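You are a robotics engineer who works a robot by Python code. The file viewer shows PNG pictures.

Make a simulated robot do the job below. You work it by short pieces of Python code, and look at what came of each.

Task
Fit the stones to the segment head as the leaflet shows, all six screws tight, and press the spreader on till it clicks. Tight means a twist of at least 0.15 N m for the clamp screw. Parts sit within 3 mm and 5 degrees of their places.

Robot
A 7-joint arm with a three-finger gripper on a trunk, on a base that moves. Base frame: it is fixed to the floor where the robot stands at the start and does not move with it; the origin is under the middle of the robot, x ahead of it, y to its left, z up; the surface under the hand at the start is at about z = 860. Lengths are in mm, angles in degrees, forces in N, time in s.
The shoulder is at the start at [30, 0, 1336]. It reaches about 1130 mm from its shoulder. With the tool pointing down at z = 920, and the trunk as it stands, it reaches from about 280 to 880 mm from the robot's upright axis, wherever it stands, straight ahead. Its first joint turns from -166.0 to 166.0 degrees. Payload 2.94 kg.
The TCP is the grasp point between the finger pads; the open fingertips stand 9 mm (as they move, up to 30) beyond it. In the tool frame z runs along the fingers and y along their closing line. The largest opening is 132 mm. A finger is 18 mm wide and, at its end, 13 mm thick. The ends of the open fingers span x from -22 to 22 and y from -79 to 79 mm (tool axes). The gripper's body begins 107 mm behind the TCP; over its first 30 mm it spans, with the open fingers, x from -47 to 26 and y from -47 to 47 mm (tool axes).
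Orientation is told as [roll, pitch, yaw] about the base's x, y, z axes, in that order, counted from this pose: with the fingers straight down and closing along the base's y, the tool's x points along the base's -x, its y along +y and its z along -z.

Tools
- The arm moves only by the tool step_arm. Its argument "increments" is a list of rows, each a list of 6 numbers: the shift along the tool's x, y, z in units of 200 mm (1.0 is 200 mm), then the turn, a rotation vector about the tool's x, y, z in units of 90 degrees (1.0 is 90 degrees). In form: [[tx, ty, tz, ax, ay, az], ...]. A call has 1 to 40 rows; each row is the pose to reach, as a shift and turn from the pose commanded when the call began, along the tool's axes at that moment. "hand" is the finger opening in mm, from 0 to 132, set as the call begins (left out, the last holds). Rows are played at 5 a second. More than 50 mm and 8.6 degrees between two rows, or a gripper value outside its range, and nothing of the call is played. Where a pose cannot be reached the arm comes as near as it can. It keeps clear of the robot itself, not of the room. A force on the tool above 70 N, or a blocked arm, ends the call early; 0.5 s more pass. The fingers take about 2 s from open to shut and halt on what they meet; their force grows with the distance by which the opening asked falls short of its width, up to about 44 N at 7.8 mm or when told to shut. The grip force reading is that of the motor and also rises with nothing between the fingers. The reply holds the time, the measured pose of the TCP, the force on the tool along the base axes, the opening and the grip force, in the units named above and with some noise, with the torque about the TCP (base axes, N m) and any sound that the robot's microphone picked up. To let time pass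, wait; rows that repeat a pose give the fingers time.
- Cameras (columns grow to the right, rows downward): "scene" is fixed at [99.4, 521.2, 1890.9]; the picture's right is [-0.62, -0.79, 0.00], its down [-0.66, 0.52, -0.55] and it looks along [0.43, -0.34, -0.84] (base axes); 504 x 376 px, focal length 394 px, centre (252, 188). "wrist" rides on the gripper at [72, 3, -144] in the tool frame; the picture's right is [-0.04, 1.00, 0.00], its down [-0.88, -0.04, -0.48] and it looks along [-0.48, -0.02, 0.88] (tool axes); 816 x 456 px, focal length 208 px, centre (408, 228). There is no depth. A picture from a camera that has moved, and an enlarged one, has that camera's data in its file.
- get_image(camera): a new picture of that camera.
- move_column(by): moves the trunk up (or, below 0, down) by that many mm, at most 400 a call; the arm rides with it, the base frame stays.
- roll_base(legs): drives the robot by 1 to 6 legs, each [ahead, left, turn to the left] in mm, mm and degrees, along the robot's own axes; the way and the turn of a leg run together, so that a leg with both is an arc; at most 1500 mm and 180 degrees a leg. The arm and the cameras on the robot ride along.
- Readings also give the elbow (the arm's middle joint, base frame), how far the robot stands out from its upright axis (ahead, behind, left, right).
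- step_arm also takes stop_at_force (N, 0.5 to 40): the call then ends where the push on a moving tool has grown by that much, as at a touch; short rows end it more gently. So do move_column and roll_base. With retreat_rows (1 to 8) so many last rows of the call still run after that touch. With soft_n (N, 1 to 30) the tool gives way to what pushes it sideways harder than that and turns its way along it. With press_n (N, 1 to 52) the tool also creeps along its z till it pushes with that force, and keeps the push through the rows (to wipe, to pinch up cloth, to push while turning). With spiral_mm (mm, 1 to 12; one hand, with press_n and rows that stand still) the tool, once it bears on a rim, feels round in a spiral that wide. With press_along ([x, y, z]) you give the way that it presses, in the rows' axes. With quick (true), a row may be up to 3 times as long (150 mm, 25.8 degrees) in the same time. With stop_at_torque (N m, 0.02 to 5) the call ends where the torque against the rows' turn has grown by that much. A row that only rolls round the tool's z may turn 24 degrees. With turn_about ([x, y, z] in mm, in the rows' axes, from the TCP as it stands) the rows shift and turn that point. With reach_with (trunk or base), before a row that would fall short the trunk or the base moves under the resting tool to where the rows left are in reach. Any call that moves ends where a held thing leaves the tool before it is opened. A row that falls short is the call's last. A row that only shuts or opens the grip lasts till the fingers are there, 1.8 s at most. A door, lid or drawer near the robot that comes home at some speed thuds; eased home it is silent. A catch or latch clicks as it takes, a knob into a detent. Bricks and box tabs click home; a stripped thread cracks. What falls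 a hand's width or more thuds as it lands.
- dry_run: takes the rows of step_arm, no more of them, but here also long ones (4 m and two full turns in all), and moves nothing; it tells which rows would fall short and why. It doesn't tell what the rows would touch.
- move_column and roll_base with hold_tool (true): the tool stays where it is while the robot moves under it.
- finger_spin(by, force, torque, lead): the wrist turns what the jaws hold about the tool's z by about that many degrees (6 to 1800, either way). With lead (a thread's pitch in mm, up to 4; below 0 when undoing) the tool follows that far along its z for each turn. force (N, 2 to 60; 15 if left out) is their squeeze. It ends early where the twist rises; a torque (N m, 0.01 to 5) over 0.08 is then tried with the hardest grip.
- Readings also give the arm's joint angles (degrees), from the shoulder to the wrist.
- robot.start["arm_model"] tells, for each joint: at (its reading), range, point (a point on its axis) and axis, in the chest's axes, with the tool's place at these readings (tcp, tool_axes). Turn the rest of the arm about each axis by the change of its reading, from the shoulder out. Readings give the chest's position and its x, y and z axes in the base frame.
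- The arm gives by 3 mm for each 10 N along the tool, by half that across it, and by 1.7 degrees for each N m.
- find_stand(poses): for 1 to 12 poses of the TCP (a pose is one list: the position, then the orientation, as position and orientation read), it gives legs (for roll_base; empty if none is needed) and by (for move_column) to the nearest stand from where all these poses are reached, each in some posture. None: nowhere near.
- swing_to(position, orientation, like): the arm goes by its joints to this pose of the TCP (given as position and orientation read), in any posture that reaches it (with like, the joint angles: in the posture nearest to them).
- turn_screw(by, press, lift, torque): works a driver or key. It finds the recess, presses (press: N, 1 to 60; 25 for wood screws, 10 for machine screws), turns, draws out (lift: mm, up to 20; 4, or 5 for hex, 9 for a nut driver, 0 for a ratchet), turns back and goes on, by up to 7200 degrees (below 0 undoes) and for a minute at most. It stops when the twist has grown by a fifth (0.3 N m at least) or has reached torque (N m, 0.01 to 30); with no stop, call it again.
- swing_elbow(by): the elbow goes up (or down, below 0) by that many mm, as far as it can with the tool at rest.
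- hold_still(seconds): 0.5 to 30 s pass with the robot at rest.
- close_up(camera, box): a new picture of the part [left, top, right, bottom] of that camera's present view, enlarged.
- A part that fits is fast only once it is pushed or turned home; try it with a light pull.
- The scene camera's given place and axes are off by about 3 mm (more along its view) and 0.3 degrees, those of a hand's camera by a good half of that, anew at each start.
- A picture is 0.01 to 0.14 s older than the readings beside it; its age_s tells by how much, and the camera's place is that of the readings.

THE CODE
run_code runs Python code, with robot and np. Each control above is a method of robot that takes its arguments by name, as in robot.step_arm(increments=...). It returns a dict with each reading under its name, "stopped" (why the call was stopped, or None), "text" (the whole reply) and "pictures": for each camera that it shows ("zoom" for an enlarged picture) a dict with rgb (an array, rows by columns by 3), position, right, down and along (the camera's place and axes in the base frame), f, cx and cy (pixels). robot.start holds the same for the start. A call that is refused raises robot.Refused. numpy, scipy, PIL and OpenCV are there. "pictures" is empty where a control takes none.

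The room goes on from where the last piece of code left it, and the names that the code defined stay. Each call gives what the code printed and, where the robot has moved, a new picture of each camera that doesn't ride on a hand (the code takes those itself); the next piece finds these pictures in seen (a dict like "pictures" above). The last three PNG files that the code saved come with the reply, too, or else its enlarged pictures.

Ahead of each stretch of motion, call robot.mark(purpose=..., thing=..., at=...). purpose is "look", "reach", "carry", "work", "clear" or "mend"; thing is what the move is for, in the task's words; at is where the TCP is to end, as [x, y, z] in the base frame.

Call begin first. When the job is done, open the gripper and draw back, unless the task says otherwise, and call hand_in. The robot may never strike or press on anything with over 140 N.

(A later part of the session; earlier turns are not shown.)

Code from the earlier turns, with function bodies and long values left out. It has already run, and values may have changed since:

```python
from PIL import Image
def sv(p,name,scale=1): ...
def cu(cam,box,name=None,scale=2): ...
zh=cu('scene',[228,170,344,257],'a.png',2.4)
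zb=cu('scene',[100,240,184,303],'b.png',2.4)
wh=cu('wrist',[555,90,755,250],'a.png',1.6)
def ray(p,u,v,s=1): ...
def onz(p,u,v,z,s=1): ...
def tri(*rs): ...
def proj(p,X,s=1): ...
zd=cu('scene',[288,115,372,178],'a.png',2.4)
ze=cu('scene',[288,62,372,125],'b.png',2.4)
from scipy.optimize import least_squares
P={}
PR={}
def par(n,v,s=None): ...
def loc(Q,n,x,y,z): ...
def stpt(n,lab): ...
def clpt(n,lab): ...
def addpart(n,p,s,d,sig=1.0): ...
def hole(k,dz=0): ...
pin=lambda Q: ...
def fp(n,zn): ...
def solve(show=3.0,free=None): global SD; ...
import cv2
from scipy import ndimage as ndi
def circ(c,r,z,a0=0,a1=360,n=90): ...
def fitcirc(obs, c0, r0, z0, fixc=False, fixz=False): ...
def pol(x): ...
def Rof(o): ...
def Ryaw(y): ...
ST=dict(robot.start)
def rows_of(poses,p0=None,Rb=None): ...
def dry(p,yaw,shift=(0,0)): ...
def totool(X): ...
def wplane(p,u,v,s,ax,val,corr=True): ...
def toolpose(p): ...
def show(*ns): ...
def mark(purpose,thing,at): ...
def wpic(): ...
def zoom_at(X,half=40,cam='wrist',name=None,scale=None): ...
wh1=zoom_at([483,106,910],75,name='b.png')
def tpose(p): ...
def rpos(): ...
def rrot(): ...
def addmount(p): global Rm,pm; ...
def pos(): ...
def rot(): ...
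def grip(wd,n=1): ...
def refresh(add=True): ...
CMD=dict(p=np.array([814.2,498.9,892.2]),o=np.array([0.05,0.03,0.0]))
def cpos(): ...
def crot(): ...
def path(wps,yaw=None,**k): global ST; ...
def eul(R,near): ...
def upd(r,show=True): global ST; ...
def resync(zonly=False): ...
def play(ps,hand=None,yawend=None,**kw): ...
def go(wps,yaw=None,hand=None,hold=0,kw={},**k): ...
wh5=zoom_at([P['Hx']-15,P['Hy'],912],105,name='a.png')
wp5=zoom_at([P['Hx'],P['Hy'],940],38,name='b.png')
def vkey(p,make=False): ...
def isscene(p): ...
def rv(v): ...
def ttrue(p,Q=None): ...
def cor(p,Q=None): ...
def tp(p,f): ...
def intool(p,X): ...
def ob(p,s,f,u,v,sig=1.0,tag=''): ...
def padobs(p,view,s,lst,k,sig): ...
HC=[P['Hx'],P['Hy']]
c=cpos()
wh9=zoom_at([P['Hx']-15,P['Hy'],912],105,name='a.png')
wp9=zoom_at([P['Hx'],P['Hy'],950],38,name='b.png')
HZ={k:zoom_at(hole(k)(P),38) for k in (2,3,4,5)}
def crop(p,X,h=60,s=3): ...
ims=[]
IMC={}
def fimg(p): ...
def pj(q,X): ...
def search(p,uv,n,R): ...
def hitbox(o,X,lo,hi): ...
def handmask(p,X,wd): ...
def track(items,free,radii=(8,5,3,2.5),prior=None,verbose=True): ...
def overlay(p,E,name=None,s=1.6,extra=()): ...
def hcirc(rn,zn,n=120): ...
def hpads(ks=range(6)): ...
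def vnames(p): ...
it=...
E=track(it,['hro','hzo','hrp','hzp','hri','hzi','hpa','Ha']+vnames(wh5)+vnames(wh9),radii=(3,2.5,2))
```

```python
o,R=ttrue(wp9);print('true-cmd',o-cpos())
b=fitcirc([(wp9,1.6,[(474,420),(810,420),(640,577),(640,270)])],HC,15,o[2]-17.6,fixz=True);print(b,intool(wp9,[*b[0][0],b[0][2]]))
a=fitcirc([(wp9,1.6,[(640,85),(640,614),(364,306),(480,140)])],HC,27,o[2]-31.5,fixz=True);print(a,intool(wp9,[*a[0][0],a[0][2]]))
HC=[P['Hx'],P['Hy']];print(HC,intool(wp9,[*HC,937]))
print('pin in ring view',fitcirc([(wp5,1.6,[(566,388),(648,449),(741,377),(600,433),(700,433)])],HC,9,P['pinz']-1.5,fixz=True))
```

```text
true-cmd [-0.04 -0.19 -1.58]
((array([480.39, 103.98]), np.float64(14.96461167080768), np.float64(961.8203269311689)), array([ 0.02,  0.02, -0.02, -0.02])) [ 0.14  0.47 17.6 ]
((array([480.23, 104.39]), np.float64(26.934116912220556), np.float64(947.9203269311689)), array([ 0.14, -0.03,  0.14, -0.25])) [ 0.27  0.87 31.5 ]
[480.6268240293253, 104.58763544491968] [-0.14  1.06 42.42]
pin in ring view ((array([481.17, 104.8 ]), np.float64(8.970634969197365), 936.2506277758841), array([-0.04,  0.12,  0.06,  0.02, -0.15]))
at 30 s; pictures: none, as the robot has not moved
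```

```python
c=cpos()+[0.5,0.45,0]
mark('work','spreader',[c[0],c[1],963])
go([[c[0],c[1],979],[c[0],c[1],961]],yaw=0,rnd=1,kw=dict(stop_at_force=8),vmax=3)
wp10=zoom_at([P['Hx'],P['Hy'],935],38,name='b.png')
```

```text
t 32.4 cmd [481.1  104.15 961.  ] [0. 0. 0.] read-cmd [ 1.2  -0.35  3.8 ] cam-cmd [ 0.82 -0.43  2.18] [-0.04  0.03  0.06] F [2.5, 1.2, -0.9] T [-0.02, -0.01, -0.02] w 29.1 43.0 stop stopped in row 10: the force on the tool changed by as much as was asked; the commanded pose now lies on the row's line, as far along as the tool got
    joint angles: [18.9, 25.0, 35.4, 102.5, 0.2, 16.9, -19.1] | heard: snap | stopped in row 10: the force on the tool changed by as much as was asked; the commanded pose now lies on the row's line, as far along as the tool got
    resync [481.1  104.15 963.99]
at 32 s; pictures: scene, b.png
```

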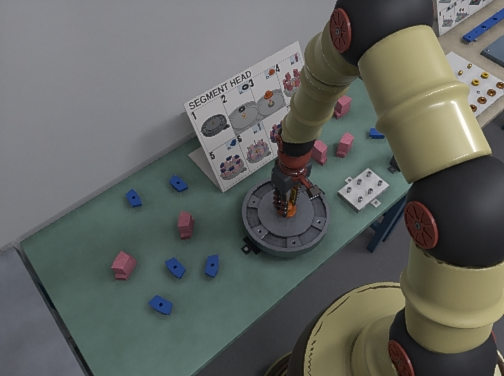

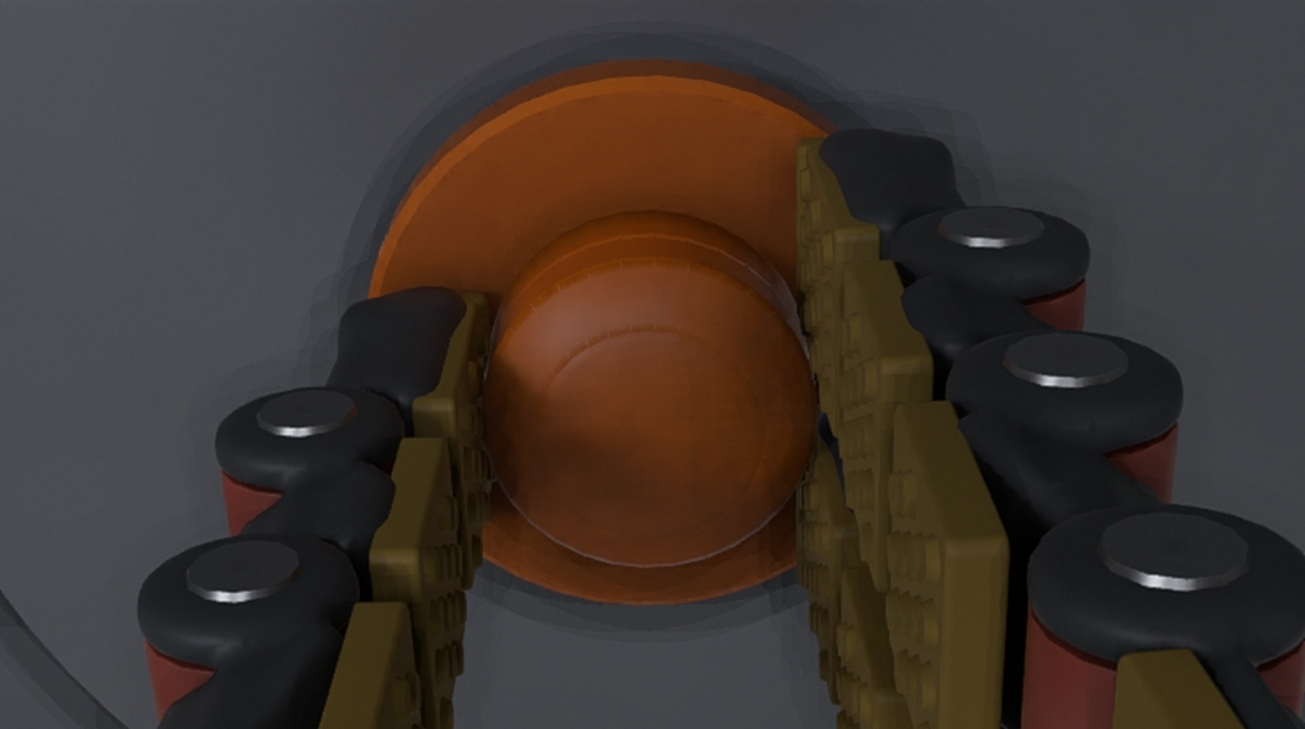

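```python
c=cpos()
mark('work','spreader',c-[0,0,2])
go([c-[0,0,5]],vmax=3,hold=2)
go([c+[0,0,2.5]],vmax=4,hold=2)
```

```text
t 33.7 cmd [481.1  104.15 958.99] [0. 0. 0.] read-cmd [ 1.2  -0.25  5.81] cam-cmd [ 0.88 -0.39  4.28] [-0.04 -0.03  0.08] F [0.7, 0.8, 12.5] T [0.0, 0.08, -0.03] w 29.1 42.7 stop None
    mean force: [0.98, 0.96, 12.28] | joint angles: [18.9, 25.2, 35.3, 102.3, 0.2, 17.0, -19.1]
t 35.0 cmd [481.1  104.15 966.49] [0. 0. 0.] read-cmd [ 1.2  -0.25 -1.69] cam-cmd [ 0.91 -0.37 -3.1 ] [-0.08 -0.03  0.09] F [2.7, -2.0, -6.4] T [-0.04, -0.03, -0.02] w 29.1 42.5 stop None
    mean force: [2.54, -2.14, -6.05] | joint angles: [18.8, 24.8, 35.5, 102.6, 0.0, 16.7, -18.9]
at 35 s; pictures: scene
```

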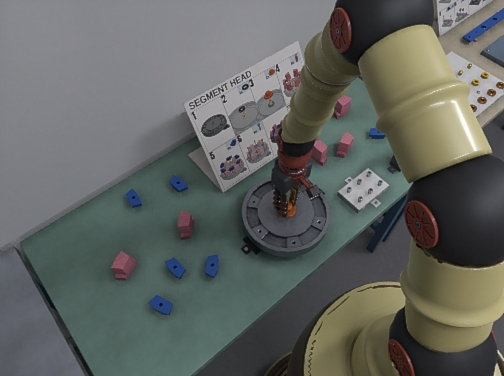

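```python
def pmat(Q,n):
    a=np.radians(Q[n+'a']);c,s=np.cos(a),np.sin(a)
    R=np.array([[c,-s,0],[s,c,0],[0,0,1]])@rv(np.radians([Q.get(n+'rx',0),Q.get(n+'ry',0),0]))
    return np.array([Q[n+'x'],Q[n+'y'],Q.get(n+'z',Q['zt'])]),R
def sector(x0,xi,ro,ha,n=8):
    a=np.radians(np.linspace(-ha,ha,n+1));t=np.tan(np.radians(ha))*(x0+xi)
    return np.array([(xi,-t)]+[(ro*np.cos(b)-x0,ro*np.sin(b)) for b in a]+[(xi,t)])
def seg(a,b,step=2.0,m=1.5):
    a=np.array(a,float);b=np.array(b,float);L=np.linalg.norm(b-a);d=(b-a)/L;s=np.linspace(m,L-m,max(2,int(L/step)));return a+s[:,None]*d,np.tile(d,(len(s),1))
def arc(x0,r,ha,z,step=2.0):
    a=np.radians(np.linspace(-ha+.8,ha-.8,int(2*np.radians(ha)*r/step)));return np.stack([r*np.cos(a)-x0,r*np.sin(a),z+0*a],1),np.stack([-np.sin(a),np.cos(a),0*a],1)
def outline(poly,x0,r,ha,z,ends=True,sides=True):
    e=[]
    if sides: e+=[arc(x0,r,ha,z),seg([*poly[0],z],[*poly[-1],z])]
    if ends: e+=[seg([*poly[0],z],[*poly[1],z]),seg([*poly[-1],z],[*poly[-2],z])]
    return e
def verts(poly,z0,z1): return [seg([*poly[i],z0],[*poly[i],z1]) for i in (0,1,-2,-1)]
def mkmodel():
    global MOD
    sT=sector(95,-14,111.9,12.8);sF=sector(95,-14,112.05,18.84);cT=sector(97.1,-16.2,112.2,16.35);cB=sector(97.1,-16.2,112.4,10.72)
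    es=outline(sT,95,111.9,12.8,60.5)+verts(sT,23,60.5)+outline(sF,95,112.05,18.84,18.7,sides=False)+outline(sF,95,112.05,18.84,0)+verts(sF,0,18.7)
    ec=outline(cT,97.1,112.2,16.35,19.9)+verts(cT,8.5,19.9)+outline(cT,97.1,112.2,16.35,8.5)+outline(cB,97.1,112.4,10.72,0)+verts(cB,0,8.5)
    a=np.linspace(0,2*np.pi,24,endpoint=False);ec.append((np.stack([4.75*np.cos(a),4.75*np.sin(a),19.9+0*a],1),np.stack([-np.sin(a),np.cos(a),0*a],1)))
    MOD={'S':dict(X=np.vstack([e[0] for e in es]),T=np.vstack([e[1] for e in es]),pr=[(sT,0,60.5),(sF,0,18.7)]),'C':dict(X=np.vstack([e[0] for e in ec]),T=np.vstack([e[1] for e in ec]),pr=[(cT,8.5,19.9),(cB,0,10)])}
mkmodel()
def hitprism(o,X,poly,z0,z1,g):
    e=np.roll(poly,-1,0)-poly;N=np.stack([e[:,1],-e[:,0],0*e[:,0]],1);N/=np.linalg.norm(N,axis=1)[:,None]
    D=np.r_[(N[:,:2]*poly).sum(1),z1,-z0]+g;N=np.vstack([N,[0,0,1],[0,0,-1]])
    den=(X-o)@N.T;num=D-N@o;t=num/np.where(np.abs(den)<1e-9,1e-9,den)
    a=np.where(den<0,t,-1e9).max(1);b=np.where(den>=0,t,1e9).min(1);return (a<b)&(a<1)&(b>0)
def partmask(p,X,n,g):
    t,R=pmat(P,n);o=R.T@(cor(p)['position']-t);Y=(X-t)@R;m=np.zeros(len(X),bool)
    for pr in MOD[n[0]]['pr']: m|=hitprism(o,Y,*pr,g)
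    return m
PARTS=[f'{c}{i}' for c in 'SC' for i in range(1,7)]
def visf(p,own=None,wd=None):
    wd=ST['gripper_width'] if wd is None else wd
    def f(X):
        m=np.zeros(len(X),bool) if isscene(p) else handmask(p,X,wd)
        for n in PARTS: m|=partmask(p,X,n,-0.25 if n==own else 1.5)
        return ~m
    return f
def pedges(n):
    def f(Q): t,R=pmat(Q,n);return MOD[n[0]]['X']@R.T+t,MOD[n[0]]['T']@R.T
    return f
def fit_table(n,name='a.png'):
    t,R=pmat(P,n);p=zoom_at(t+[0,0,30 if n[0]=='S' else 12],50 if n[0]=='S' else 42);P.setdefault(n+'z',P['zt'])
    E=track([(p,pedges(n),visf(p,n))],[n+k for k in 'xyza'],radii=(14,9,5,3,2.5),prior={n+'z':(P['zt'],1.0)})
    if name: overlay(p,E,name,1.3)
    t,R=pmat(P,n);print(n,t,round(P[n+'a'],2),'in tool',intool(p,t));return p
GX={'S':1.5,'C':-0.55}
def gpose(n,side,h):
    t,R=pmat(P,n);return t+R@[GX[n[0]],0,0]+[0,0,h],P[n+'a']+(-90 if side=='out' else 90)
wrap=lambda a,c=0:(a-c+180)%360-180+c
mark('clear','spreader',cpos()+[0,0,40]);go([cpos()-[0,0,2]],hand=46,hold=4)
g,y=gpose('S1','out',60);mark('reach','stone',g+[0,0,42])
c=cpos();go([[c[0],c[1],1000],[g[0],g[1],1000],g+[0,0,42]],yaw=wrap(y),rnd=35,hold=1,turn=(0.1,0.9))
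pp=fit_table('S1')
```

```text
t 36.1 cmd [481.1  104.15 964.49] [0. 0. 0.] read-cmd [0.1  0.45 1.21] cam-cmd [0.41 0.33 0.23] [-0.03 -0.    0.06] F [-0.9, -0.3, 0.6] T [-0.01, -0.02, 0.01] w 45.9 0.1 stop None
    mean force: [0.28, -0.09, -0.3] | joint angles: [18.8, 24.9, 35.4, 102.5, 0.1, 17.0, -18.9]
t 39.4 cmd [632.99 346.24 962.87] [  0.     0.   -43.52] read-cmd [0.41 0.06 0.93] cam-cmd [ 0.36 -1.8   2.09] [-0.02  0.07  0.15] F [-0.1, -0.2, 0.9] T [0.0, 0.0, 0.01] w 45.9 0.0 stop None
    joint angles: [-8.2, 37.5, 28.3, 83.8, 0.1, 30.1, 51.5]
track n 161 of 161 inl 125 med 0.44
S1 [631.66 344.3  864.12] 46.12 in tool [  1.01  -1.24 100.83]
at 39 s; pictures: scene, a.png
```

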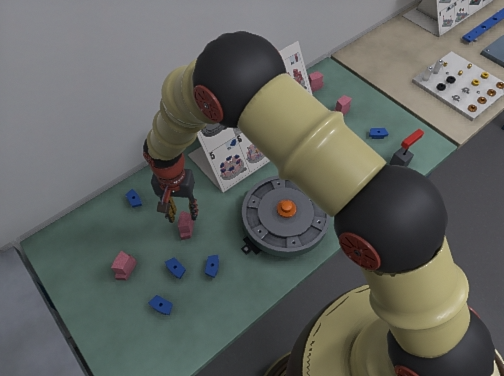

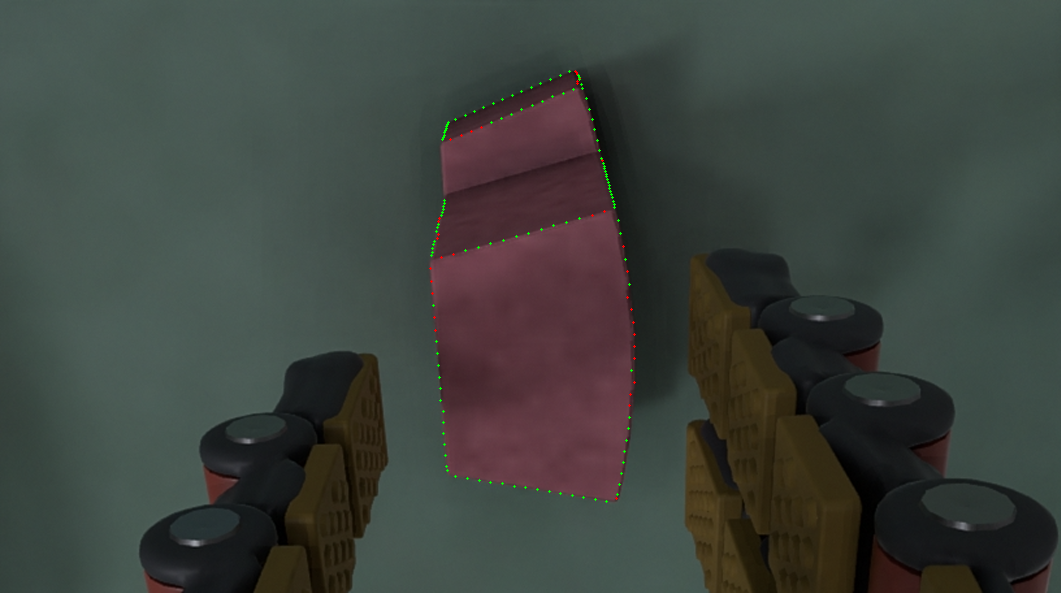

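```python
for n,v in dict(m_sro=111.9,m_sht=12.8,m_shf=18.84,m_sh=60.5,m_sfh=18.7,m_sx0=95,m_cro=112.2,m_cht=16.35,m_chb=10.72,m_ch=19.9,m_cl=8.5,m_cxi=-16.2,m_chr=4.75).items(): par(n,v,1.0)
def seg(a,b,n,m=1.5):
    a=np.array(a,float);b=np.array(b,float);L=np.linalg.norm(b-a);d=(b-a)/L;s=np.linspace(m,L-m,n);return a+s[:,None]*d,np.tile(d,(n,1))
def arc(x0,r,ha,z,n):
    a=np.radians(np.linspace(-ha+.8,ha-.8,n));return np.stack([r*np.cos(a)-x0,r*np.sin(a),z+0*a],1),np.stack([-np.sin(a),np.cos(a),0*a],1)
def outline(poly,x0,r,ha,z,sides=True):
    e=[seg([*poly[0],z],[*poly[1],z],14),seg([*poly[-1],z],[*poly[-2],z],14)]
    if sides: e+=[arc(x0,r,ha,z,24),seg([*poly[0],z],[*poly[-1],z],20)]
    return e
def verts(poly,z0,z1,n): return [seg([*poly[i],z0],[*poly[i],z1],n) for i in (0,1,-2,-1)]
def smodel(Q):
    x0,ro,ht,hf,h,fh=[Q['m_s'+k] for k in ('x0','ro','ht','hf','h','fh')]
    sT=sector(x0,-14,ro,ht);sF=sector(x0,-14,ro,hf)
    es=outline(sT,x0,ro,ht,h)+verts(sT,fh+3,h,8)+outline(sF,x0,ro,hf,fh,sides=False)+outline(sF,x0,ro,hf,0)+verts(sF,0,fh,4)
    return dict(X=np.vstack([e[0] for e in es]),T=np.vstack([e[1] for e in es]),pr=[(sT,0,h),(sF,0,fh)])
def cmodel(Q):
    ro,ht,hb,h,l,xi,hr=[Q['m_c'+k] for k in ('ro','ht','hb','h','l','xi','hr')];x0=97.05
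    cT=sector(x0,xi,ro,ht);cB=sector(x0,xi,ro,hb)
    ec=outline(cT,x0,ro,ht,h)+verts(cT,l,h,3)+outline(cT,x0,ro,ht,l)+outline(cB,x0,ro,hb,0)+verts(cB,0,l,2)
    a=np.linspace(0,2*np.pi,16,endpoint=False);ec.append((np.stack([hr*np.cos(a),hr*np.sin(a),h+0*a],1),np.stack([-np.sin(a),np.cos(a),0*a],1)))
    return dict(X=np.vstack([e[0] for e in ec]),T=np.vstack([e[1] for e in ec]),pr=[(cT,l,h),(cB,0,l+1)])
def mkmodel():
    global MOD
    MOD={'S':smodel(P),'C':cmodel(P)}
mkmodel()
def pedges_m(n):
    def f(Q):
        M=(smodel if n[0]=='S' else cmodel)(Q);t,R=pmat(Q,n);return M['X']@R.T+t,M['T']@R.T
    return f
it=[(pp,pedges_m('S1'),visf(pp,'S1'))]+[(p,pedges_m(n),visf(p,n)) for p,n in ((zb,'S2'),(zd,'S3'),(zd,'S4'),(ze,'S5'))]
fr=['m_sro','m_sht','m_shf','m_sh','m_sfh','m_sx0','S1z']+[n+k for n in ('S1','S2','S3','S4','S5') for k in 'xya']
E=track(it,fr,radii=(3,2.5,2));mkmodel();show('m_s','S1');overlay(pp,E,'a.png',1.3);print(intool(pp,pmat(P,'S1')[0]))
```

```text
track n 792 of 797 inl 766 med 0.17
{'S1x': (631.94, 0.07), 'S1y': (343.84, 0.08), 'S1a': (46.6, 0.1), 'S1z': (862.32, 0.28), 'm_sro': (111.98, 0.55), 'm_sht': (12.94, 0.08), 'm_shf': (18.97, 0.11), 'm_sh': (61.17, 0.13), 'm_sfh': (19.0, 0.17), 'm_sx0': (94.56, 0.56)}
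[  0.49  -1.38 102.64]
at 39 s; pictures: a.png
```

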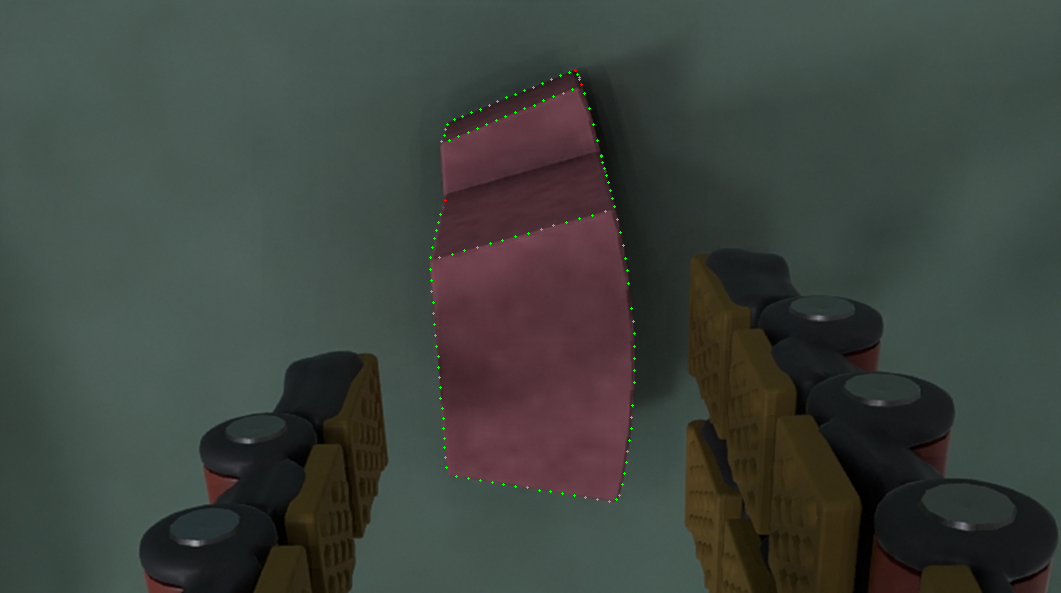

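```python
GX['S']=1.7
def yawof(R): return eul(R,CMD['o'][2])[2]
def pick(n,p,side,h,wd,thing):
    g,y=gpose(n,side,h);o,R=ttrue(p);tg=cpos()+g-o;yy=CMD['o'][2]+wrap(y-yawof(R))
    mark('reach',thing,tg);c=cpos();print('grasp shift',tg-c,round(yy-CMD['o'][2],2))
    r=go([[tg[0],tg[1],c[2]-10],tg],yaw=yy,rnd=6,turn=(0,0.3),vmax=14,ease=1.5)
    grip(wd);HELD.update(n=n,side=side,h=h)
HELD={}
def slot(n,k):
    if n[0]=='S': a=P['Ha']+30+60*k;r=94.76;z=P['Hz']-10.2
    else: a=P['Ha']+60*k;r=P['Hr'];z=P['Hz']
    return np.array([P['Hx']+r*np.cos(np.radians(a)),P['Hy']+r*np.sin(np.radians(a)),z]),a
def setheld(p):
    n=HELD['n'];o,R=ttrue(p);a=yawof(R)+(90 if HELD['side']=='out' else -90);u=np.array([np.cos(np.radians(a)),np.sin(np.radians(a)),0])
    t=o-u*GX[n[0]]-[0,0,HELD['h']]
    for k,v in zip(('x','y','z','a','rx','ry'),(*t,a,0,0)): P[n+k]=float(v)
def hover(k,dz):
    n=HELD['n'];t,a=slot(n,k);u=np.array([np.cos(np.radians(a)),np.sin(np.radians(a)),0])
    return t+u*GX[n[0]]+[0,0,HELD['h']+dz],a+(-90 if HELD['side']=='out' else 90)
def sprmask(p,X):
    a=np.linspace(0,2*np.pi,16,endpoint=False);u=np.stack([np.cos(a),np.sin(a)],1);c=np.array([P['Hx'],P['Hy']]);o=cor(p)['position']
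    return hitprism(o,X,c+28*u,915,933,0)|hitprism(o,X,c+16*u,915,951,0)
def loc_head(p,radii=(6,4,3,2)):
    vn=vnames(p);setheld(p) if HELD else None
    v0=visf(p);vis=lambda X:v0(X)&~sprmask(p,X)
    return track([(p,hcirc('hro','hzo',240),vis),(p,hcirc('hrp','hzp',180),vis),(p,hcirc('hri','hzi',240),vis),(p,hpads(),vis)],vn,radii=radii)
def measure(k,name='a.png'):
    n=HELD['n'];t,a=slot(n,k)
    ph=wide=cu('wrist',[408-188,120,408+188,330]);E=loc_head(ph);setheld(ph)
    tt,_=pmat(P,n);p=zoom_at(tt+[0,0,30 if n[0]=='S' else 10],48 if n[0]=='S' else 40)
    fr=[n+j for j in ('x','y','z','a','rx','ry')];pr={m:(P[m],s) for m,s in zip(fr,(2,2,0.8,2,0.7,0.7))}
    E2=track([(p,pedges(n),visf(p,n))],fr,radii=(10,6,4,2.5,2),prior=pr)
    tt,R=pmat(P,n);u=np.array([np.cos(np.radians(a)),np.sin(np.radians(a)),0]);d=t-tt
    print('true-cmd',ttrue(p)[0]-cpos(),eul(ttrue(p)[1],CMD['o'][2])-CMD['o'],'in tool',intool(p,tt))
    print('to go: radial %.2f tang %.2f down %.2f yaw %.2f tilt %.2f %.2f'%(d@u,d@np.cross([0,0,1],u),-d[2],wrap(a-P[n+'a']),P[n+'rx'],P[n+'ry']),'sd',[round(float(SD[m]),2) for m in fr])
    i1=overlay(ph,E,None,1.0);i2=overlay(p,E2,None,1.0);Image.fromarray(np.vstack([i1,i2])).save(name);return p
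pick('S1',pp,'out',60,23,'stone')
g,y=hover(1,21);y=wrap(y,CMD['o'][2]);c=cpos();mark('carry','stone',g)
go([[c[0],c[1],1005],[g[0],g[1],1005],g],yaw=y,rnd=40,hold=1,turn=(0.2,0.85))
pq=measure(1)
```

```text
grasp shift [ -0.25   0.63 -42.64] -0.03
t 40.8 cmd [632.74 346.88 920.23] [  0.     0.   -43.55] read-cmd [ 0.36 -0.38  1.67] cam-cmd [ 0.68 -1.37  2.95] [0.03 0.07 0.19] F [0.1, -0.7, 0.7] T [0.0, -0.02, 0.04] w 45.9 0.0 stop None
    joint angles: [-8.3, 41.7, 29.3, 81.2, 0.1, 27.4, 51.6]
t 42.8 cmd [632.74 346.88 920.23] [  0.     0.   -43.55] read-cmd [-0.14  0.12  1.67] cam-cmd [ 0.22 -0.85  2.97] [0.   0.07 0.21] F [-0.6, 2.4, 2.4] T [0.06, -0.04, -0.01] w 31.4 43.4 stop None
    mean force: [-0.21, 0.32, 0.44] | joint angles: [-8.3, 41.7, 29.3, 81.2, 0.1, 27.4, 51.6]
t 46.0 cmd [526.   189.71 982.8 ] [  0.     0.   -28.06] read-cmd [1.4  0.99 0.7 ] cam-cmd [0.11 1.15 1.81] [-0.19 -0.06 -0.25] F [-0.3, 0.1, -2.0] T [-0.02, 0.02, -0.01] w 31.4 43.3 stop None
    joint angles: [7.7, 24.2, 34.9, 99.4, -0.4, 21.2, 21.0]
track n 299 of 304 inl 268 med 0.14
track n 104 of 105 inl 92 med 0.23
true-cmd [0.05 0.89 0.65] [-0.18 -0.07 -0.26] in tool [-0.51 -1.74 60.43]
to go: radial -0.57 tang 0.20 down 21.23 yaw 0.07 tilt -0.08 -0.01 sd [0.06, 0.09, 0.15, 0.12, 0.07, 0.1]
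at 46 s; pictures: scene, a.png
```

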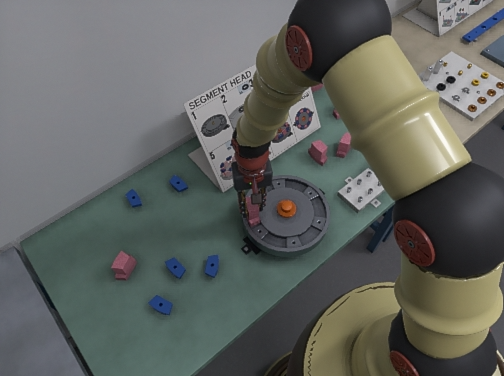

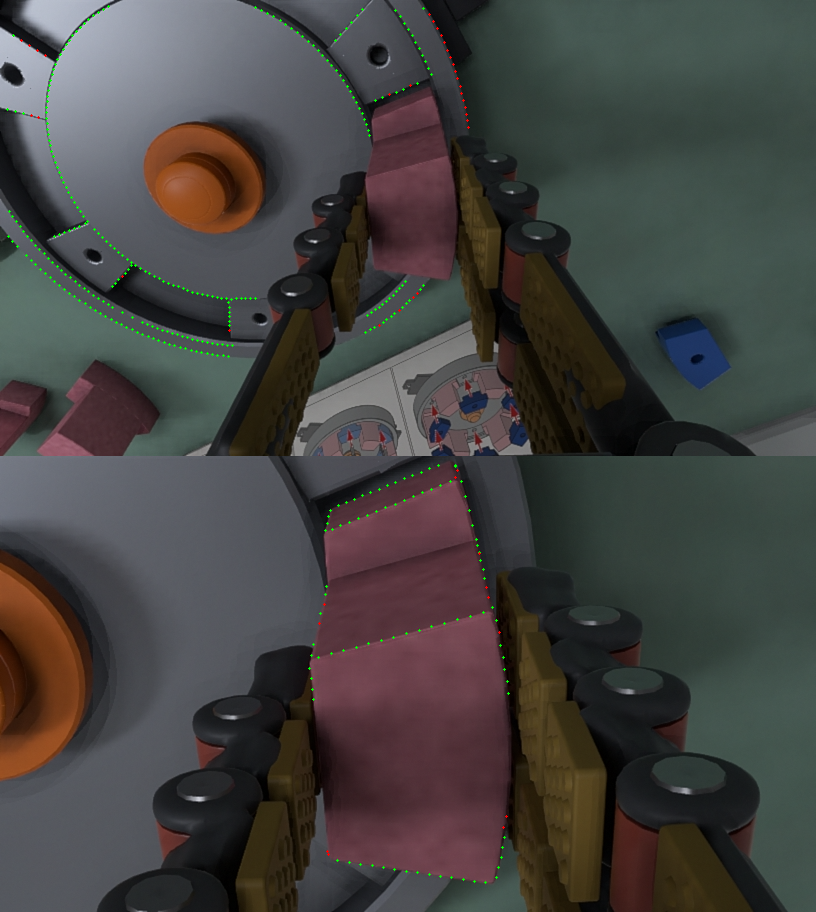

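```python
def insert(k,p,thing,f=6,over=2.5,first=2.5):
    n=HELD['n'];t,a=slot(n,k);tt,_=pmat(P,n);d=t-tt;c=cpos();dy=wrap(a-P[n+'a']);tg=c+d
    mark('carry',thing,tg);z0=c[2]
    r=go([[tg[0],tg[1],c[2]-first],tg-[0,0,over]],yaw=CMD['o'][2]+dy,rnd=1.5,turn=(0,0.15),vmax=4.5,ease=1.5,kw=dict(stop_at_force=f))
    print('sank %.1f of %.1f'%(z0-cpos()[2],-d[2]));return z0-cpos()[2]+d[2]
insert(1,pq,'stone');pq=measure(1)
```

```text
t 48.0 cmd [525.55 189.3  959.08] [  0.     0.   -27.98] read-cmd [-0.05  0.3   5.22] cam-cmd [-0.89 -0.19  5.37] [ 0.17 -0.11  0.11] F [0.3, 0.5, -1.9] T [0.04, 0.0, 0.02] w 31.4 43.1 stop stopped in row 7: the force on the tool changed by as much as was asked; the commanded pose now lies on the row's line, as far along as the tool got
    joint angles: [7.9, 26.0, 35.8, 98.5, 0.8, 19.1, 19.2] | stopped in row 7: the force on the tool changed by as much as was asked; the commanded pose now lies on the row's line, as far along as the tool got
    resync [525.55 189.3  964.37]
sank 18.4 of 21.2
track n 287 of 293 inl 266 med 0.13
track n 89 of 105 inl 79 med 0.2
true-cmd [-0.61  1.62 -0.49] [ 0.2  -0.15  0.2 ] in tool [-0.43 -1.78 60.48]
to go: radial -0.71 tang -0.90 down 1.60 yaw -0.41 tilt -0.08 -0.41 sd [0.08, 0.1, 0.16, 0.13, 0.09, 0.1]
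at 48 s; pictures: scene, a.png
```

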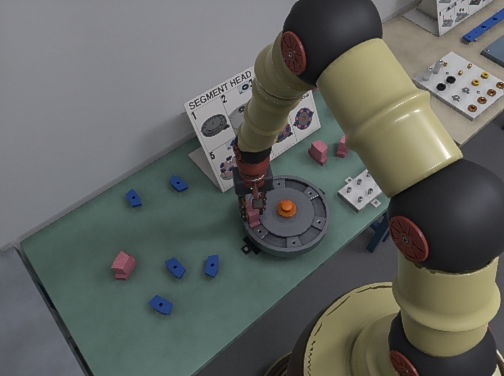

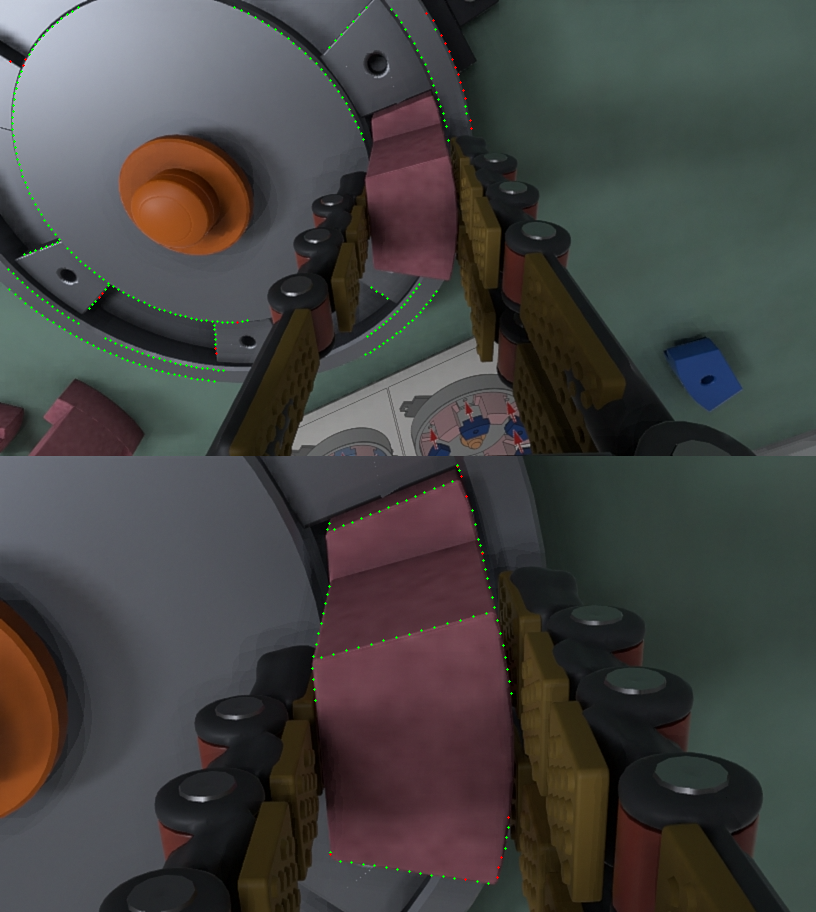

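```python
def settle(k,thing,dz,g=0.7):
    n=HELD['n'];t,a=slot(n,k);tt,_=pmat(P,n);d=(t-tt)*g;d[2]=-dz;mark('carry',thing,cpos()+d)
    return go([cpos()+d],yaw=CMD['o'][2]+g*wrap(a-P[n+'a']),vmax=3,ease=1,hold=2)
settle(1,'stone',2.5);pq=measure(1)
```

```text
t 48.8 cmd [525.87 188.56 961.87] [  0.     0.   -28.27] read-cmd [-0.37 -0.06  2.53] cam-cmd [-0.93  1.21  2.38] [ 0.21 -0.03 -0.1 ] F [-1.4, 1.4, 4.0] T [-0.02, 0.01, 0.0] w 31.4 43.4 stop None
    mean force: [-0.7, 1.11, 3.92] | joint angles: [8.0, 26.2, 35.7, 98.3, 0.5, 19.4, 19.8]
track n 294 of 298 inl 273 med 0.15
track n 89 of 104 inl 77 med 0.16
true-cmd [-0.68  1.54  2.1 ] [ 0.14 -0.11 -0.  ] in tool [-0.38 -1.81 60.52]
to go: radial -0.01 tang -0.41 down 1.65 yaw 0.10 tilt -0.06 -0.25 sd [0.08, 0.1, 0.15, 0.13, 0.09, 0.09]
at 49 s; pictures: scene, a.png
```

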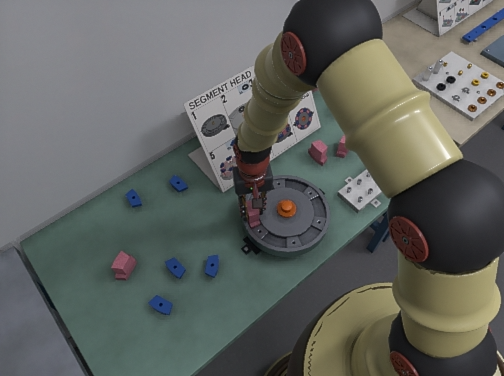

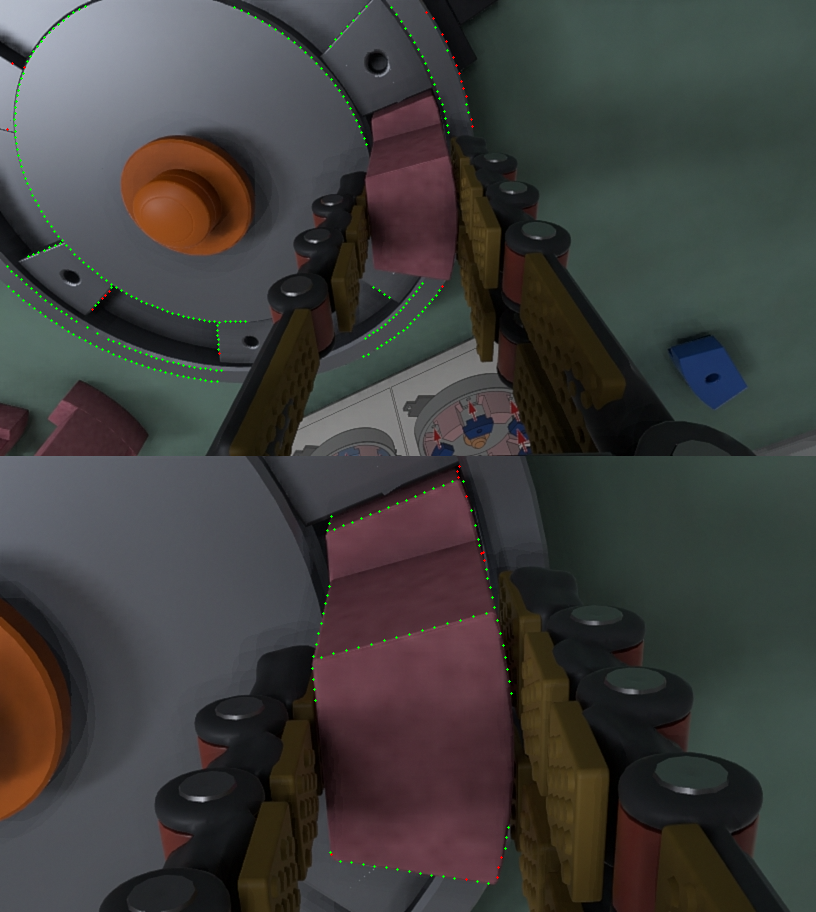

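```python
print(fitcirc([(wh9,1.6,[(292,300),(291,360),(1019,300),(1012,240),(660,704-3)])],HC,112.9,903,True))
for uv in [(291,330),(300,230),(1018,290),(1005,215)]:
    print([round(float(np.linalg.norm(onz(cor(wh9),*uv,P['Hz']-d,1.6)[:2]-HC)),2) for d in (7,8,9,10,11,12)])
pz=zoom_at([P['Hx']+97*np.cos(np.radians(-58)),P['Hy']+97*np.sin(np.radians(-58)),905],45)
ex=[circ(HC,112.9,P['Hz']-d,-77,-39,30) for d in (0,8.6,10.5)]
for s in (-1,1):
    a=np.radians(P['Ha']-30+s*19.37)
    for d in (0,8.6,10.5): ex.append(np.array([[HC[0]+r*np.cos(a),HC[1]+r*np.sin(a),P['Hz']-d] for r in np.linspace(82,112,10)]))
overlay(pz,[],'a.png',1.6,ex)
```

```text
((array([480.63, 104.59]), np.float64(105.86865732145375), np.float64(920.5432117392368)), array([-0.29, -0.71, -0.15,  1.04,  0.12]))
[111.56, 111.98, 112.4, 112.82, 113.24, 113.67]
[112.73, 113.08, 113.42, 113.77, 114.11, 114.46]
[112.12, 112.54, 112.96, 113.37, 113.79, 114.21]
[112.61, 112.97, 113.33, 113.69, 114.05, 114.41]
at 49 s; pictures: a.png
```

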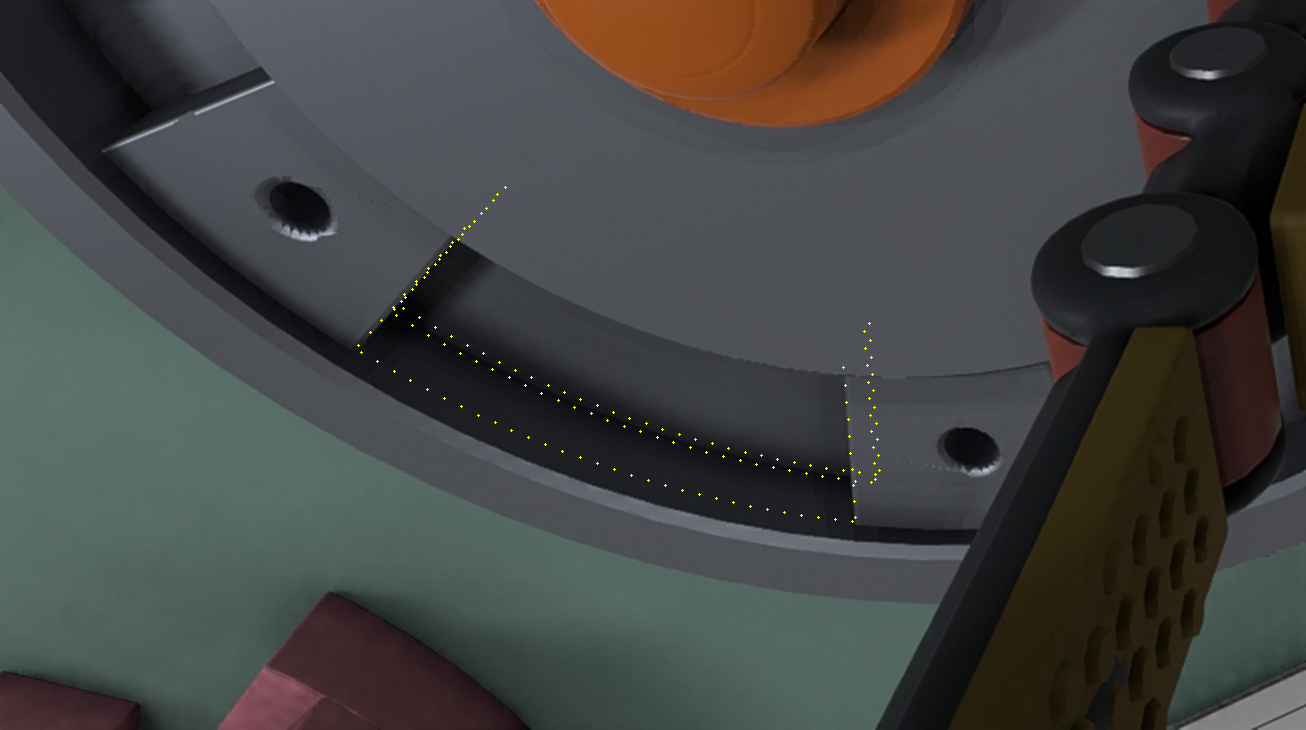

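```python
_slot=slot
def slot(n,k):
    t,a=_slot(n,k)
    if n[0]=='S': t[2]=P['Hz']-8.6
    return t,a
def release(thing,wd=46,up=1.5):
    mark('clear',thing,cpos()+[0,0,45]);go([cpos()+[0,0,up]],hand=wd,hold=3,ease=1);HELD.clear()
def reach(n,side,h,thing,zt=1010,dz=42,via=(),ycenter=None,hand=None):
    g,y=gpose(n,side,h);g=g+[0,0,dz];mark('reach',thing,g);c=cpos()
    az=np.degrees(np.arctan2(g[1]-ST['robot x, y, heading'][1],g[0]-ST['robot x, y, heading'][0]))
    go([[c[0],c[1],zt],*via,[g[0],g[1],zt],g],yaw=wrap(y,az if ycenter is None else ycenter),rnd=30,hold=1,turn=(0.1,0.9),hand=hand)
    return fit_table(n)
def carry(k,thing,zt=1040,dz=19,via=()):
    g,y=hover(k,dz);c=cpos();mark('carry',thing,g)
    az=np.degrees(np.arctan2(g[1]-ST['robot x, y, heading'][1],g[0]-ST['robot x, y, heading'][0]))
    go([[c[0],c[1],zt],*via,[g[0],g[1],zt],g],yaw=wrap(y,az),rnd=35,hold=1,turn=(0.15,0.85))
    return measure(k)
release('stone')
pp=reach('S2','out',60,'stone')
```

```text
t 49.8 cmd [525.87 188.56 963.37] [  0.     0.   -28.27] read-cmd [ 0.33  0.14 -1.07] cam-cmd [-0.52 -0.08  0.49] [ 0.13 -0.02 -0.14] F [-0.1, 0.1, -0.2] T [-0.04, -0.01, 0.04] w 45.8 0.1 stop None
    mean force: [0.1, 0.24, 0.06] | joint angles: [8.0, 26.3, 35.8, 98.3, 0.4, 19.3, 20.0]
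t 53.4 cmd [629.93 543.96 962.87] [  0.     0.   -59.19] read-cmd [ 2.37 -0.76 -0.27] cam-cmd [ 2.58 -1.2   0.53] [ 0.17 -0.31 -0.01] F [0.0, 0.3, 0.1] T [0.04, -0.01, -0.02] w 45.8 0.1 stop None
    joint angles: [-25.5, 43.5, 26.0, 73.9, -0.5, 36.0, 85.0]
track n 132 of 132 inl 121 med 0.2
S2 [629.71 541.84 862.66] 30.79 in tool [  1.18  -3.17 100.72]
at 53 s; pictures: scene, a.png
```

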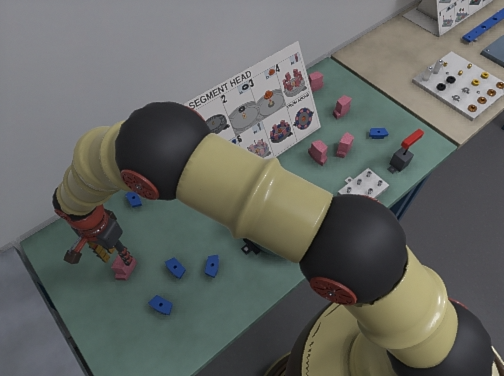

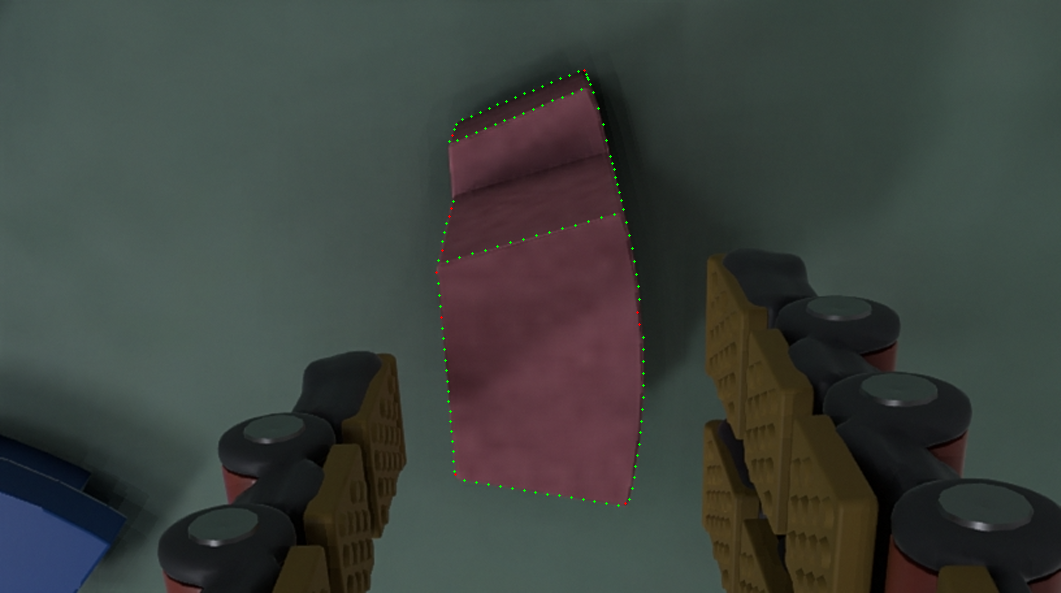

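```python
pick('S2',pp,'out',60,23,'stone')
pq=carry(0,'stone')
```

```text
grasp shift [ -1.34  -0.05 -40.73] -0.01
t 54.7 cmd [628.59 543.91 922.13] [  0.    0.  -59.2] read-cmd [ 1.21 -1.51  0.67] cam-cmd [ 1.36 -0.43  0.74] [ 0.14 -0.29  0.12] F [0.2, 0.2, 0.5] T [-0.01, 0.03, 0.02] w 45.8 0.1 stop None
    joint angles: [-25.6, 47.1, 26.8, 72.0, -0.5, 33.5, 85.1]
t 55.9 cmd [628.59 543.91 922.13] [  0.    0.  -59.2] read-cmd [-0.09 -0.11 -0.43] cam-cmd [-0.28 -1.29 -0.51] [ 0.1 -0.4  0.1] F [0.1, 0.0, 0.3] T [-0.01, 0.03, 0.0] w 31.7 36.1 stop None
    mean force: [0.09, 0.29, -0.07] | joint angles: [-25.6, 47.0, 26.9, 72.1, -0.5, 33.5, 85.2]
t 60.2 cmd [577.03 107.86 982.4 ] [  0.     0.   -88.06] read-cmd [-1.53 -0.56  0.8 ] cam-cmd [-0.45 -0.64  1.37] [ 0.2  -0.07 -0.02] F [-0.2, 0.6, -2.0] T [-0.03, -0.01, -0.05] w 31.7 35.7 stop None
    joint angles: [15.4, 29.4, 33.4, 89.1, 0.2, 27.7, 72.5]
track n 284 of 295 inl 256 med 0.26
track n 102 of 102 inl 94 med 0.21
true-cmd [-0.7  -0.04  1.78] [ 0.26  0.01 -0.12] in tool [-0.21 -1.67 60.65]
to go: radial 0.40 tang 0.22 down 20.13 yaw 0.41 tilt 0.35 -0.47 sd [0.09, 0.06, 0.15, 0.12, 0.07, 0.09]
at 60 s; pictures: scene, a.png
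```

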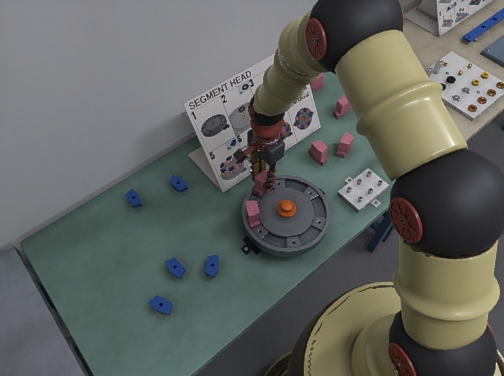

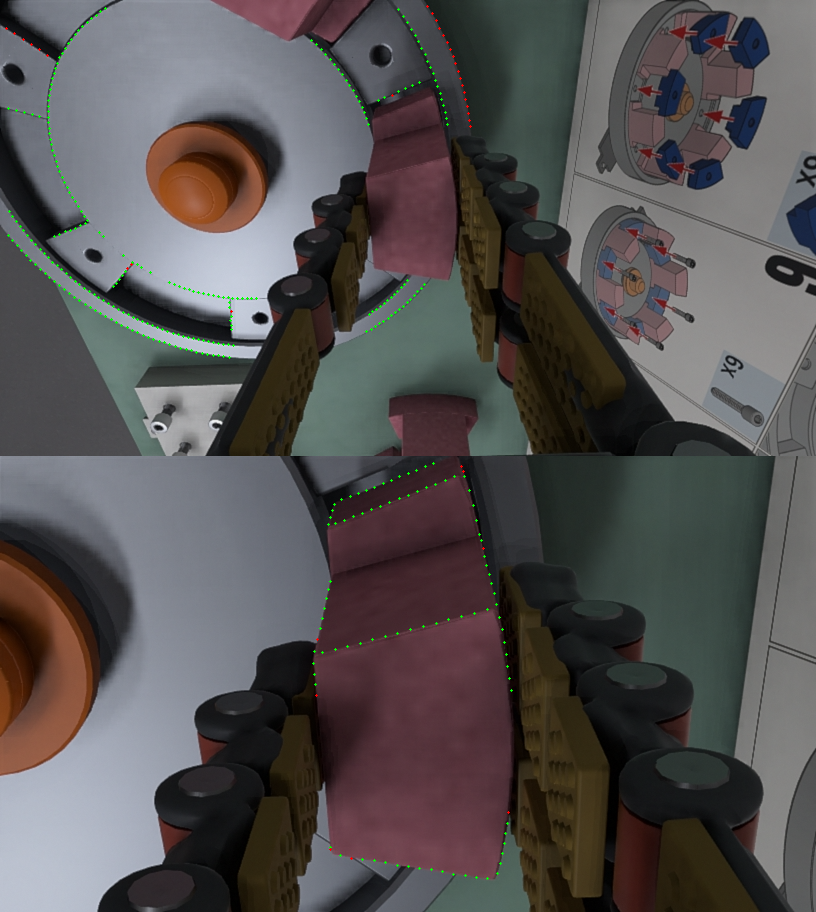

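```python
insert(0,pq,'stone');pq=measure(0)
```

```text
t 62.2 cmd [577.43 108.09 959.77] [  0.     0.   -87.65] read-cmd [-0.03  1.01  4.63] cam-cmd [-0.28 -0.48  5.41] [ 0.11 -0.1   0.01] F [-1.2, -0.1, -0.9] T [0.0, 0.01, 0.05] w 31.7 35.4 stop stopped in row 7: the force on the tool changed by as much as was asked; the commanded pose now lies on the row's line, as far along as the tool got
    joint angles: [15.2, 31.6, 33.9, 87.7, 0.1, 26.5, 72.2] | stopped in row 7: the force on the tool changed by as much as was asked; the commanded pose now lies on the row's line, as far along as the tool got
    resync [577.43 108.09 964.79]
sank 17.6 of 20.1
track n 249 of 279 inl 223 med 0.27
track n 94 of 107 inl 74 med 0.26
true-cmd [ 0.22  0.84 -0.11] [ 0.15  0.01 -0.04] in tool [-0.4  -1.71 60.56]
to go: radial -0.80 tang -0.66 down 0.72 yaw -0.10 tilt 0.13 -0.36 sd [0.11, 0.09, 0.16, 0.12, 0.09, 0.11]
at 62 s; pictures: scene, a.png
```

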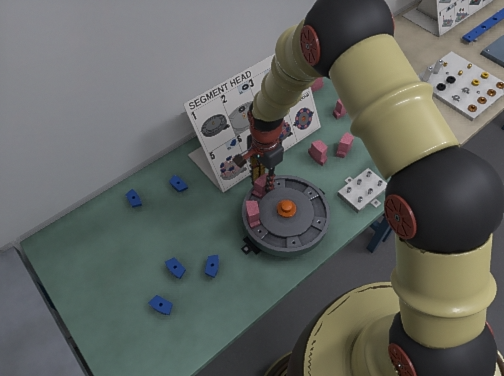

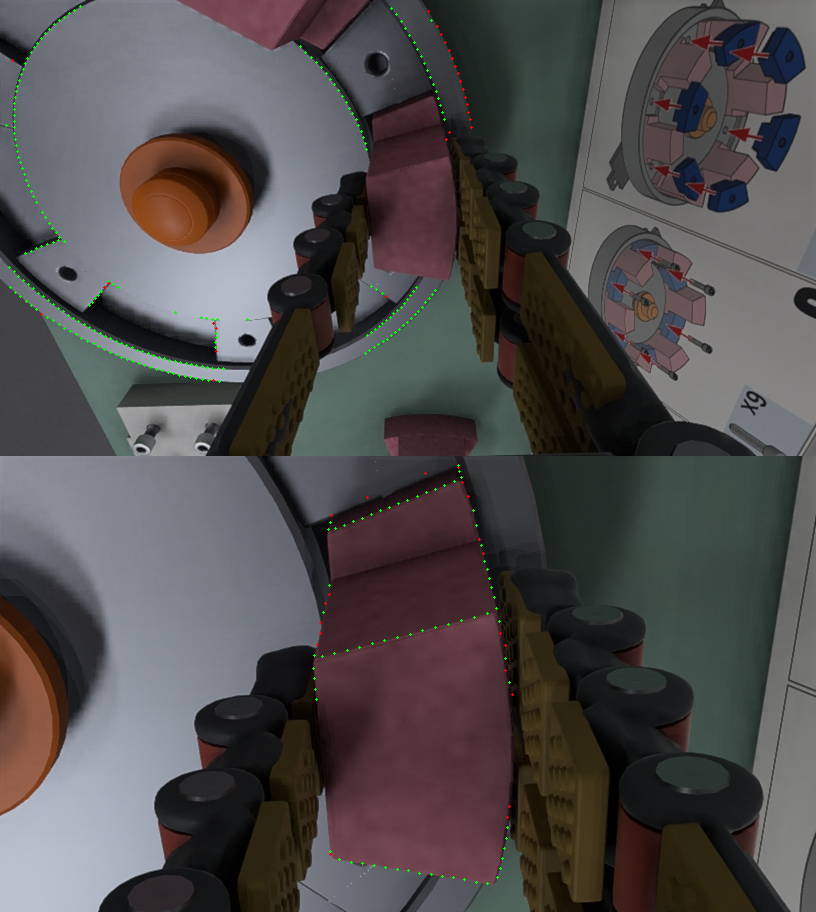

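```python
def release(thing,k=None,wd=46,dz=-0.7):
    d=np.array([0,0,dz])
    if k is not None: n=HELD['n'];d[:2]=0.6*(slot(n,k)[0]-pmat(P,n)[0])[:2]
    mark('clear',thing,cpos()+[0,0,45]);go([cpos()+d],hand=wd,hold=3,ease=1)
    if k is not None:
        t,a=slot(n,k)
        for j,v in zip(('x','y','z','a','rx','ry'),(*t,a,0,0)): P[n+j]=float(v)
    HELD.clear()
release('stone',0)
pp=reach('S3','out',60,'stone')
```

```text
t 63.7 cmd [576.96 107.68 964.09] [  0.     0.   -87.65] read-cmd [ 1.94  0.32 -1.29] cam-cmd [0.65 0.53 0.08] [-0.04  0.11  0.01] F [0.8, -0.1, -0.6] T [0.01, 0.01, 0.01] w 45.9 0.1 stop None
    mean force: [0.05, 0.1, 0.19] | joint angles: [15.3, 31.7, 33.9, 87.7, 0.1, 26.5, 72.2]
t 67.2 cmd [ 591.37 -130.31  962.87] [ 0.    0.   -2.17] read-cmd [ 0.53  1.11 -2.57] cam-cmd [ 1.03  0.72 -2.09] [ 0.05 -0.3  -0.02] F [0.6, -0.5, 0.5] T [-0.01, 0.04, 0.01] w 45.9 0.0 stop None
    joint angles: [34.7, 45.1, 26.3, 69.8, 0.4, 38.2, -32.8]
track n 134 of 134 inl 127 med 0.23
S3 [ 592.82 -133.01  861.12] 88.13 in tool [-0.04 -3.48 99.66]
at 67 s; pictures: scene, a.png
```

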